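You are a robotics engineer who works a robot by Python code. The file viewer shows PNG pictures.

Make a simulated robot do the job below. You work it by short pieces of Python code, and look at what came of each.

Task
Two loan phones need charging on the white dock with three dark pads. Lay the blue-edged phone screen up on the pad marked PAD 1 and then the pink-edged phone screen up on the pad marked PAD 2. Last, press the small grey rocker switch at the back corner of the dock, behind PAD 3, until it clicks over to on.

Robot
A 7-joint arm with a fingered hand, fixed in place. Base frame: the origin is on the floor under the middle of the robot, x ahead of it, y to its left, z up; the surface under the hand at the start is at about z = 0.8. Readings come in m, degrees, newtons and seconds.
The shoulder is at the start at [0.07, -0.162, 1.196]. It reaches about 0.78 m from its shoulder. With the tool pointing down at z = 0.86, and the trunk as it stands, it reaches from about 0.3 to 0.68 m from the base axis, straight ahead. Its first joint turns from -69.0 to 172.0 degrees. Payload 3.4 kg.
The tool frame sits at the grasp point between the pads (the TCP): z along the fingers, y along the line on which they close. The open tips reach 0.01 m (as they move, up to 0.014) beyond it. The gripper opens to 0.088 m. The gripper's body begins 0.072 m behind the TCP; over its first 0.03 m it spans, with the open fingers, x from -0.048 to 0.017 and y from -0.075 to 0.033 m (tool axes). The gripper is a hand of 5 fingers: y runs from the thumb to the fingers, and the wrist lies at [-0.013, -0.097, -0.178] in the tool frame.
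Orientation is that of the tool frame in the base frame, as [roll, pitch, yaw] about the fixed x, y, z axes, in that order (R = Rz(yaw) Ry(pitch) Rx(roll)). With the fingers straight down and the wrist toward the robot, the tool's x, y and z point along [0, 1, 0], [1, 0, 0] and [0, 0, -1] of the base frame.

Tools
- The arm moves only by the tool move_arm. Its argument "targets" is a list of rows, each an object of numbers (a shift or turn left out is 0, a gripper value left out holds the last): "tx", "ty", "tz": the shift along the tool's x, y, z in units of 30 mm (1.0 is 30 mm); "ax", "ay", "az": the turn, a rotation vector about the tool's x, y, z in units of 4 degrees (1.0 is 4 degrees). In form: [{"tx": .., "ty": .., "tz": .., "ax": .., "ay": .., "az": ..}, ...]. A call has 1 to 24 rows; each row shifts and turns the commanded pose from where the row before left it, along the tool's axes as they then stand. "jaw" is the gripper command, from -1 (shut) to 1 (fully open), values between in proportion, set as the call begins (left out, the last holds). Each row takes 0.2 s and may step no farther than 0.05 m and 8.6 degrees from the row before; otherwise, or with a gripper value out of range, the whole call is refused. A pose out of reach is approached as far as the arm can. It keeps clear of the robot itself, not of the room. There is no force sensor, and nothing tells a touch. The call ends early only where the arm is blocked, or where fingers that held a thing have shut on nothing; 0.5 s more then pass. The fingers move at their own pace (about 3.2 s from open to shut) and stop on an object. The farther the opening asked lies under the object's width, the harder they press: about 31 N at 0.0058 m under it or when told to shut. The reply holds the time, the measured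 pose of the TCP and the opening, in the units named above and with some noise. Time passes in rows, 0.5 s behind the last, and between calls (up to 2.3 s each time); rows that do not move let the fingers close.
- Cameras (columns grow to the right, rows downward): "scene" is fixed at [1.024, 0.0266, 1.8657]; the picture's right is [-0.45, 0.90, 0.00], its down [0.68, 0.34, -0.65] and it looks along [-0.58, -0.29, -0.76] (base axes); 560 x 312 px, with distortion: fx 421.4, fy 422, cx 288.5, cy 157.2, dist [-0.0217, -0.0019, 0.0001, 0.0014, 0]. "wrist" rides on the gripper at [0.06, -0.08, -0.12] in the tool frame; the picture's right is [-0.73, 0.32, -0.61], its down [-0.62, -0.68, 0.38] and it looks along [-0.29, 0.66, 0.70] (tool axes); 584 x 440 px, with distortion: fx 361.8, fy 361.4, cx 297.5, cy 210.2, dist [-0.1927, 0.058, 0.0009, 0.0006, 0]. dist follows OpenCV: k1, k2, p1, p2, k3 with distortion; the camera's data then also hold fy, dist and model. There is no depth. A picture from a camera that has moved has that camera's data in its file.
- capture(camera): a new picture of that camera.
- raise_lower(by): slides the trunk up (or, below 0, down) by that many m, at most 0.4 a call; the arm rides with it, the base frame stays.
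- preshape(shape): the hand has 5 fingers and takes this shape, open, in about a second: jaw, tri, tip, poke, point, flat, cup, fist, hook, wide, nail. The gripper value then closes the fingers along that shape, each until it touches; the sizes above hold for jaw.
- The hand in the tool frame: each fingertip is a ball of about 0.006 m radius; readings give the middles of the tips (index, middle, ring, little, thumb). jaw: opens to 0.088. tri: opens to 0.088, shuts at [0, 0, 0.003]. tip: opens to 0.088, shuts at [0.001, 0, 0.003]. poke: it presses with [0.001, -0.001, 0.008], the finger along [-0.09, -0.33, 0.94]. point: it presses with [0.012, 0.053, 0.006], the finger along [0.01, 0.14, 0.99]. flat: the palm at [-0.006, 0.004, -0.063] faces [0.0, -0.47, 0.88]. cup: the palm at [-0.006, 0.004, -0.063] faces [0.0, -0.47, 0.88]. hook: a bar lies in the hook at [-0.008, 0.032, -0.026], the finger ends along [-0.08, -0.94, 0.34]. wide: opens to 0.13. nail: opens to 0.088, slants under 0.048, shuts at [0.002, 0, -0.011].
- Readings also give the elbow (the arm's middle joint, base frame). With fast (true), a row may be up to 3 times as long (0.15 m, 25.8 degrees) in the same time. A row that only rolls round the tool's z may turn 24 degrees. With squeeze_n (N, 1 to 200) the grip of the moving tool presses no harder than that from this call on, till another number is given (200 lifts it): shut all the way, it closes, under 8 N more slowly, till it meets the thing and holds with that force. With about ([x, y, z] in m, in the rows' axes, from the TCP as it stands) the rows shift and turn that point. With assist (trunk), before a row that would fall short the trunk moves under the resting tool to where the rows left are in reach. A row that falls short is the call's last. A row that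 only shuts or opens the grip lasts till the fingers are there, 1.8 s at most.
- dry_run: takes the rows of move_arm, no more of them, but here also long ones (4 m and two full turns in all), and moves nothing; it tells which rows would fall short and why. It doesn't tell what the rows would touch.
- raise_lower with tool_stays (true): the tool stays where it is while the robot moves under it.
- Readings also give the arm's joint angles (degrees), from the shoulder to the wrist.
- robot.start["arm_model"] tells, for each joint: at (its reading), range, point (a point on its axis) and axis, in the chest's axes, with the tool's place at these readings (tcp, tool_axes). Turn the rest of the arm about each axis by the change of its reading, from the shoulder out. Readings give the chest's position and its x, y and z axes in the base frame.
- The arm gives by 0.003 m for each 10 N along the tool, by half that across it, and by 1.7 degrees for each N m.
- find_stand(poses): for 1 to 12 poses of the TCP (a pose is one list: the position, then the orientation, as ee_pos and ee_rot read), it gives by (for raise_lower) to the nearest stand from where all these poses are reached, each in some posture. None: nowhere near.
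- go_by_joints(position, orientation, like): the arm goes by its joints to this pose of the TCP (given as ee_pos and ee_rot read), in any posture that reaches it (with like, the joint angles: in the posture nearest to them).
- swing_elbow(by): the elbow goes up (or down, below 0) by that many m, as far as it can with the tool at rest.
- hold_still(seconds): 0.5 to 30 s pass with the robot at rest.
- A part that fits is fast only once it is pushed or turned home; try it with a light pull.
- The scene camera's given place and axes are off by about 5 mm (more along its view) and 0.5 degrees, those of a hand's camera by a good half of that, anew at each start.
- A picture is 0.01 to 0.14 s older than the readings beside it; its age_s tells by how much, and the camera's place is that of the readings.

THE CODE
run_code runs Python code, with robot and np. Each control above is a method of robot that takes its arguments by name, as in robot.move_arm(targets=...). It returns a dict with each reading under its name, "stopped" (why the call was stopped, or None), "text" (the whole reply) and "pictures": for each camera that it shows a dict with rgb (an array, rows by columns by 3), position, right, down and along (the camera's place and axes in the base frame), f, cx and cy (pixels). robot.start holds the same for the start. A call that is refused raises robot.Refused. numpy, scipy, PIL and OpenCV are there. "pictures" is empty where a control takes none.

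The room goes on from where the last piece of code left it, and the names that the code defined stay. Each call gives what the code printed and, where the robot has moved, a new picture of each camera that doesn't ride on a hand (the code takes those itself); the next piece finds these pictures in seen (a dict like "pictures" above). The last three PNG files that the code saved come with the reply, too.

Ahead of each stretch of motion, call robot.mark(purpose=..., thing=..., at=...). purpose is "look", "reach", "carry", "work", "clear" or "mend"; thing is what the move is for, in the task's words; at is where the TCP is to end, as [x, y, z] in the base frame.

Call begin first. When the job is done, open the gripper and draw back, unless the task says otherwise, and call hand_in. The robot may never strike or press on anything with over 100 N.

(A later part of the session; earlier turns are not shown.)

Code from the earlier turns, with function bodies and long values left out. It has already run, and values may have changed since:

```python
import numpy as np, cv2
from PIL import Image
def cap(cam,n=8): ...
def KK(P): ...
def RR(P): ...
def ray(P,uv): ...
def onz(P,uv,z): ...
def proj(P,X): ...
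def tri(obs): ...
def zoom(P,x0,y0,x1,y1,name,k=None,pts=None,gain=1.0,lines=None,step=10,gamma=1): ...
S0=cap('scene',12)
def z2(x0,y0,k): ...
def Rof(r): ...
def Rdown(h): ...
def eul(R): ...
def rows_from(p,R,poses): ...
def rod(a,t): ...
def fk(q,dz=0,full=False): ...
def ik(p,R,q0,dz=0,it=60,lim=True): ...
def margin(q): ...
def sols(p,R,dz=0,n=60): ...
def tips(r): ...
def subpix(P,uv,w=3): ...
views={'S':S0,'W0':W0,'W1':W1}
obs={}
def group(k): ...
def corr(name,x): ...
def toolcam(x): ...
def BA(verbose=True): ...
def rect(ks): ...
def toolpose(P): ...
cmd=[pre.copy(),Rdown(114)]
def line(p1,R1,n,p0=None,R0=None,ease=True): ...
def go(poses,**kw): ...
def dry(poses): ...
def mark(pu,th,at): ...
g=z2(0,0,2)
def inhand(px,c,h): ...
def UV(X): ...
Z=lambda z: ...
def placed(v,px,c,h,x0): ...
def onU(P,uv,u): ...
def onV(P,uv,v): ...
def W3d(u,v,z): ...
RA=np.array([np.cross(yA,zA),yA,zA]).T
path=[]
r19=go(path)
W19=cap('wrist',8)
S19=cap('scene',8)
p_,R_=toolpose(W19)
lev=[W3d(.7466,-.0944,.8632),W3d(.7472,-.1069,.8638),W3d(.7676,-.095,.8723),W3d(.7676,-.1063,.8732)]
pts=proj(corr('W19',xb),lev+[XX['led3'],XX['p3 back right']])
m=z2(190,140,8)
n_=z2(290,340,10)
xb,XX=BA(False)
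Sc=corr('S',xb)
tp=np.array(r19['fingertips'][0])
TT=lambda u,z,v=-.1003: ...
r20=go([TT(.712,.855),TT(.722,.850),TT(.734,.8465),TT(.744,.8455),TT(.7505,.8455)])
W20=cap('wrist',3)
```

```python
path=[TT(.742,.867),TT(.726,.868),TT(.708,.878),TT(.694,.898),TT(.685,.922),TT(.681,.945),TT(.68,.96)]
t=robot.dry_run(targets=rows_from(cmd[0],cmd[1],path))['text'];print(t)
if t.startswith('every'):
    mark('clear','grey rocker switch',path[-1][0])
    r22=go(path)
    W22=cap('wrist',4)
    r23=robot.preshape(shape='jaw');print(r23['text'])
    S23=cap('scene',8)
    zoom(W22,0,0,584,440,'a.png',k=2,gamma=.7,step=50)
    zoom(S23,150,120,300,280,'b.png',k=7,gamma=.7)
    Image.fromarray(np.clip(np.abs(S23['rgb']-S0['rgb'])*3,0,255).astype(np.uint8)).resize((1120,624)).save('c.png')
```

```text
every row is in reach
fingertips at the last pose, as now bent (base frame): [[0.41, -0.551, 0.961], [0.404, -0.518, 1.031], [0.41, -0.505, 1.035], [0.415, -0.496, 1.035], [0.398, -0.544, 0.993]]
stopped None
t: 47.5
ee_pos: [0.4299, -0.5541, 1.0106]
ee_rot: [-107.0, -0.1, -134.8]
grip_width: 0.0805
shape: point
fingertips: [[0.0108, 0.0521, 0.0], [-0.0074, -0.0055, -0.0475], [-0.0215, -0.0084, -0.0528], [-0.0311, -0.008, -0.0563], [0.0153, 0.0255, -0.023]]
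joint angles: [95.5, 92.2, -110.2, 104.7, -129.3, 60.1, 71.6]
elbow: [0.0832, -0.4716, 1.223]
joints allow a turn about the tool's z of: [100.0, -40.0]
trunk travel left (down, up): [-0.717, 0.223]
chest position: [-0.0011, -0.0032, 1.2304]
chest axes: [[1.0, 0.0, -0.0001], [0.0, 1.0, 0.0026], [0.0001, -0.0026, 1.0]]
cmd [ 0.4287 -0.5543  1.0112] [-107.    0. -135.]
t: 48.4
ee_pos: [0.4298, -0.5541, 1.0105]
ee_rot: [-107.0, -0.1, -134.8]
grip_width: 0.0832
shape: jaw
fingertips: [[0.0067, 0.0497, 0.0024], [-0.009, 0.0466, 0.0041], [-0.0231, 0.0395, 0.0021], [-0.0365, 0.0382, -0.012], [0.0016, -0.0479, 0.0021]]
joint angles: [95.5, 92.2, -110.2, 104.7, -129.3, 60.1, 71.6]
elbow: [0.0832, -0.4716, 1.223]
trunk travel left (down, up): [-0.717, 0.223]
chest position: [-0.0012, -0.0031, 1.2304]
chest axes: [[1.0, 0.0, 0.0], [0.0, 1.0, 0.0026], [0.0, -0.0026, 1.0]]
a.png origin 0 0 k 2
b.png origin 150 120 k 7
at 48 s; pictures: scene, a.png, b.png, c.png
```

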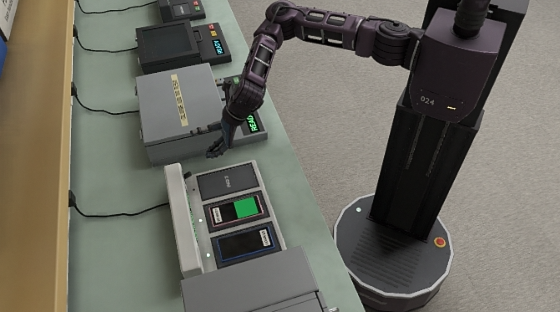

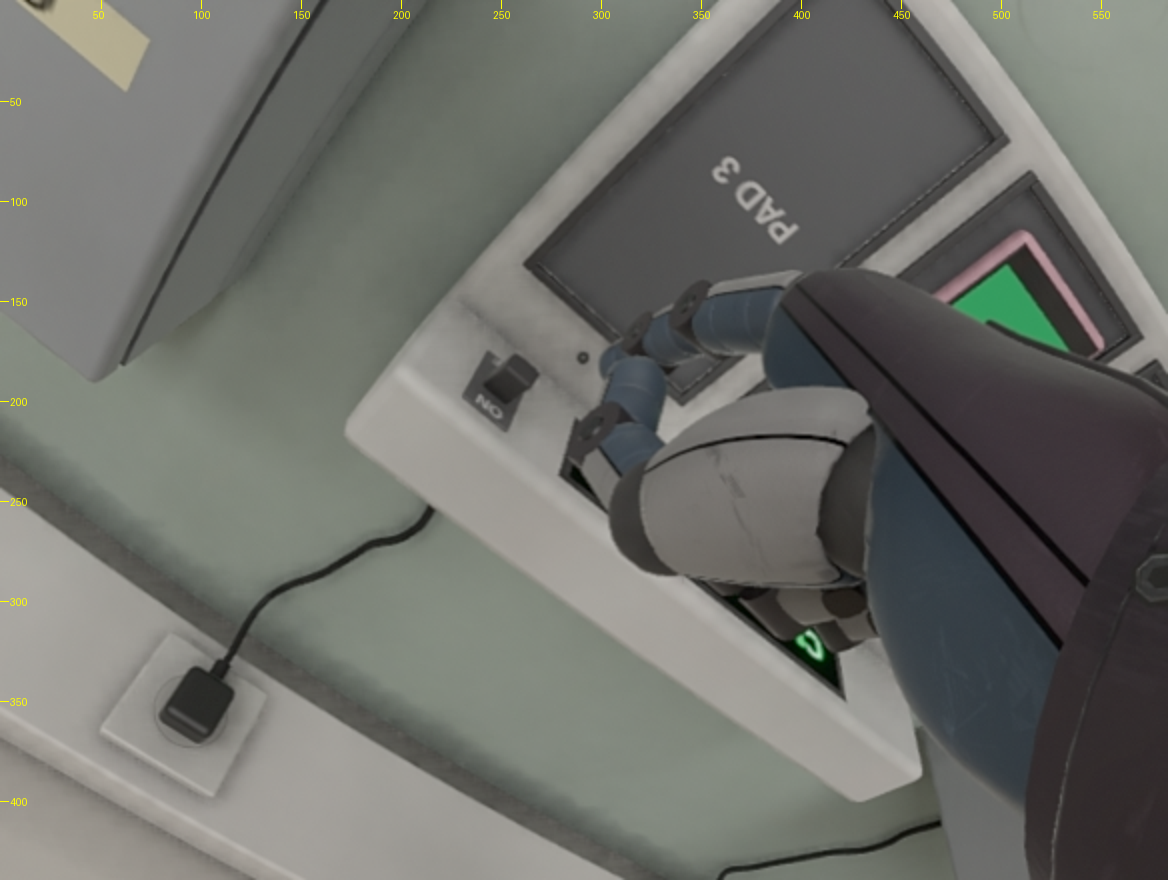

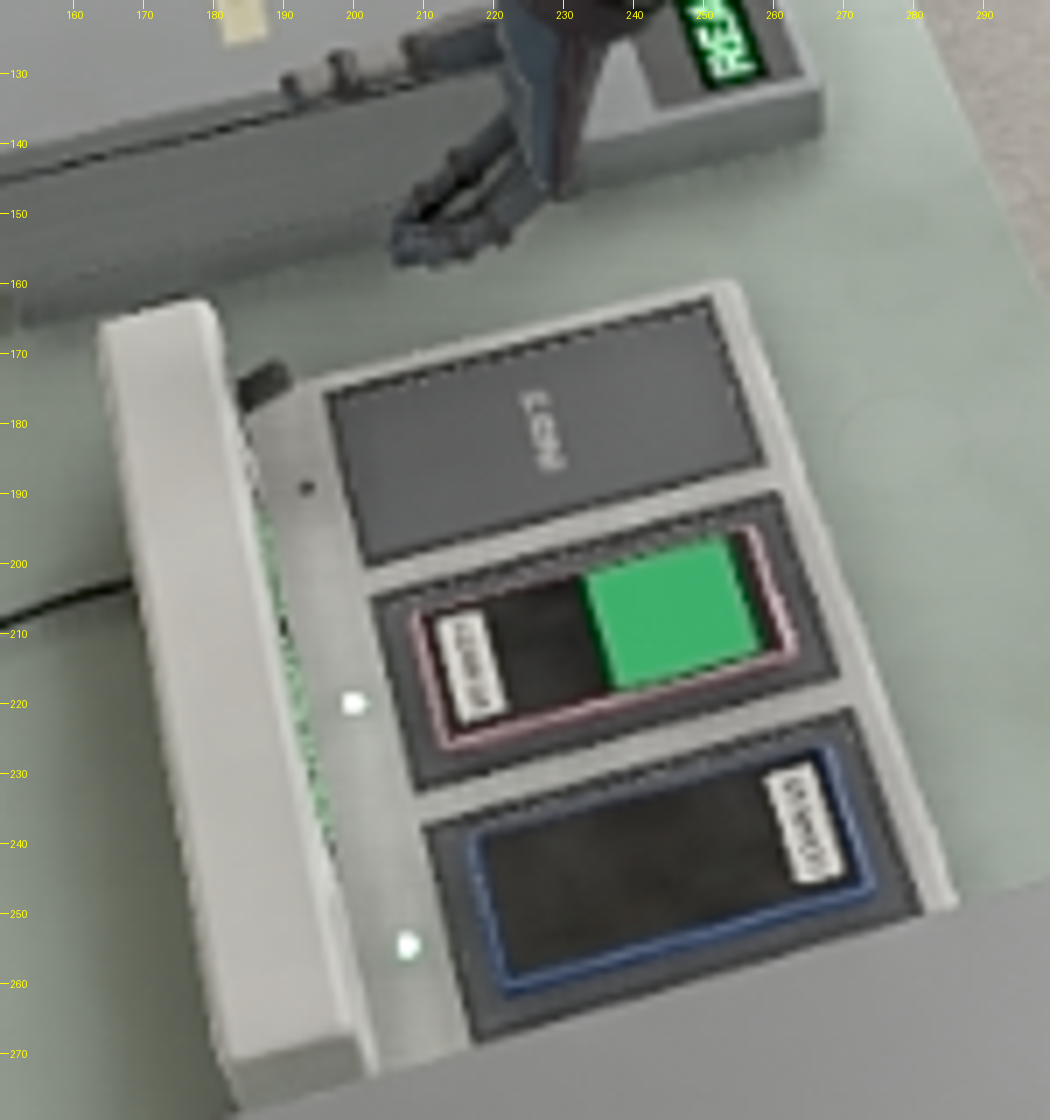

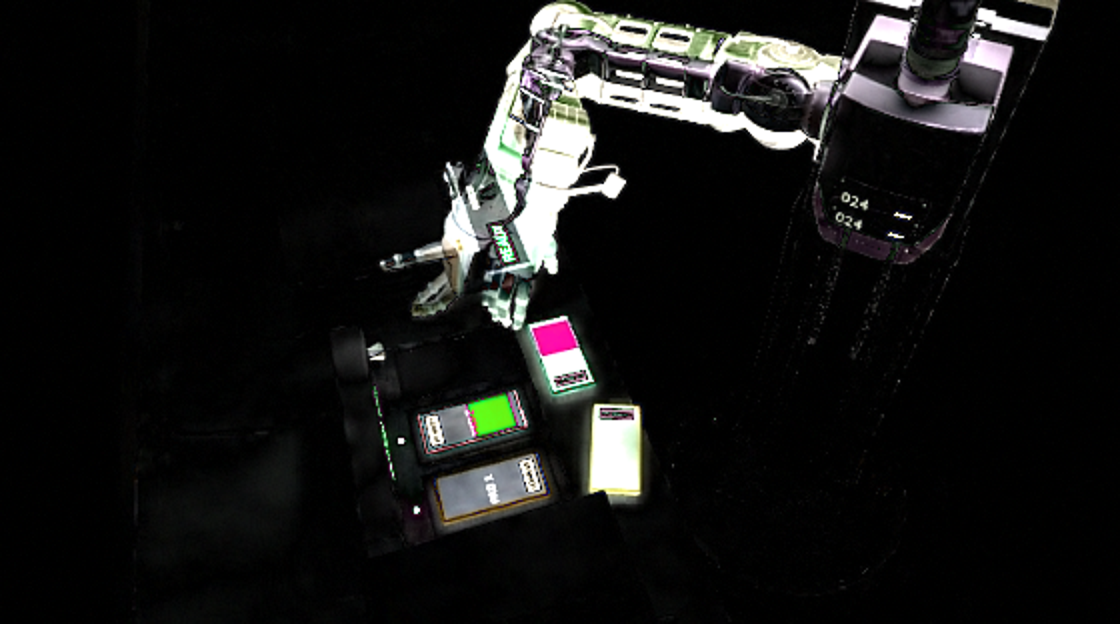

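Request:
hand_in()

```text
Handed in.
```

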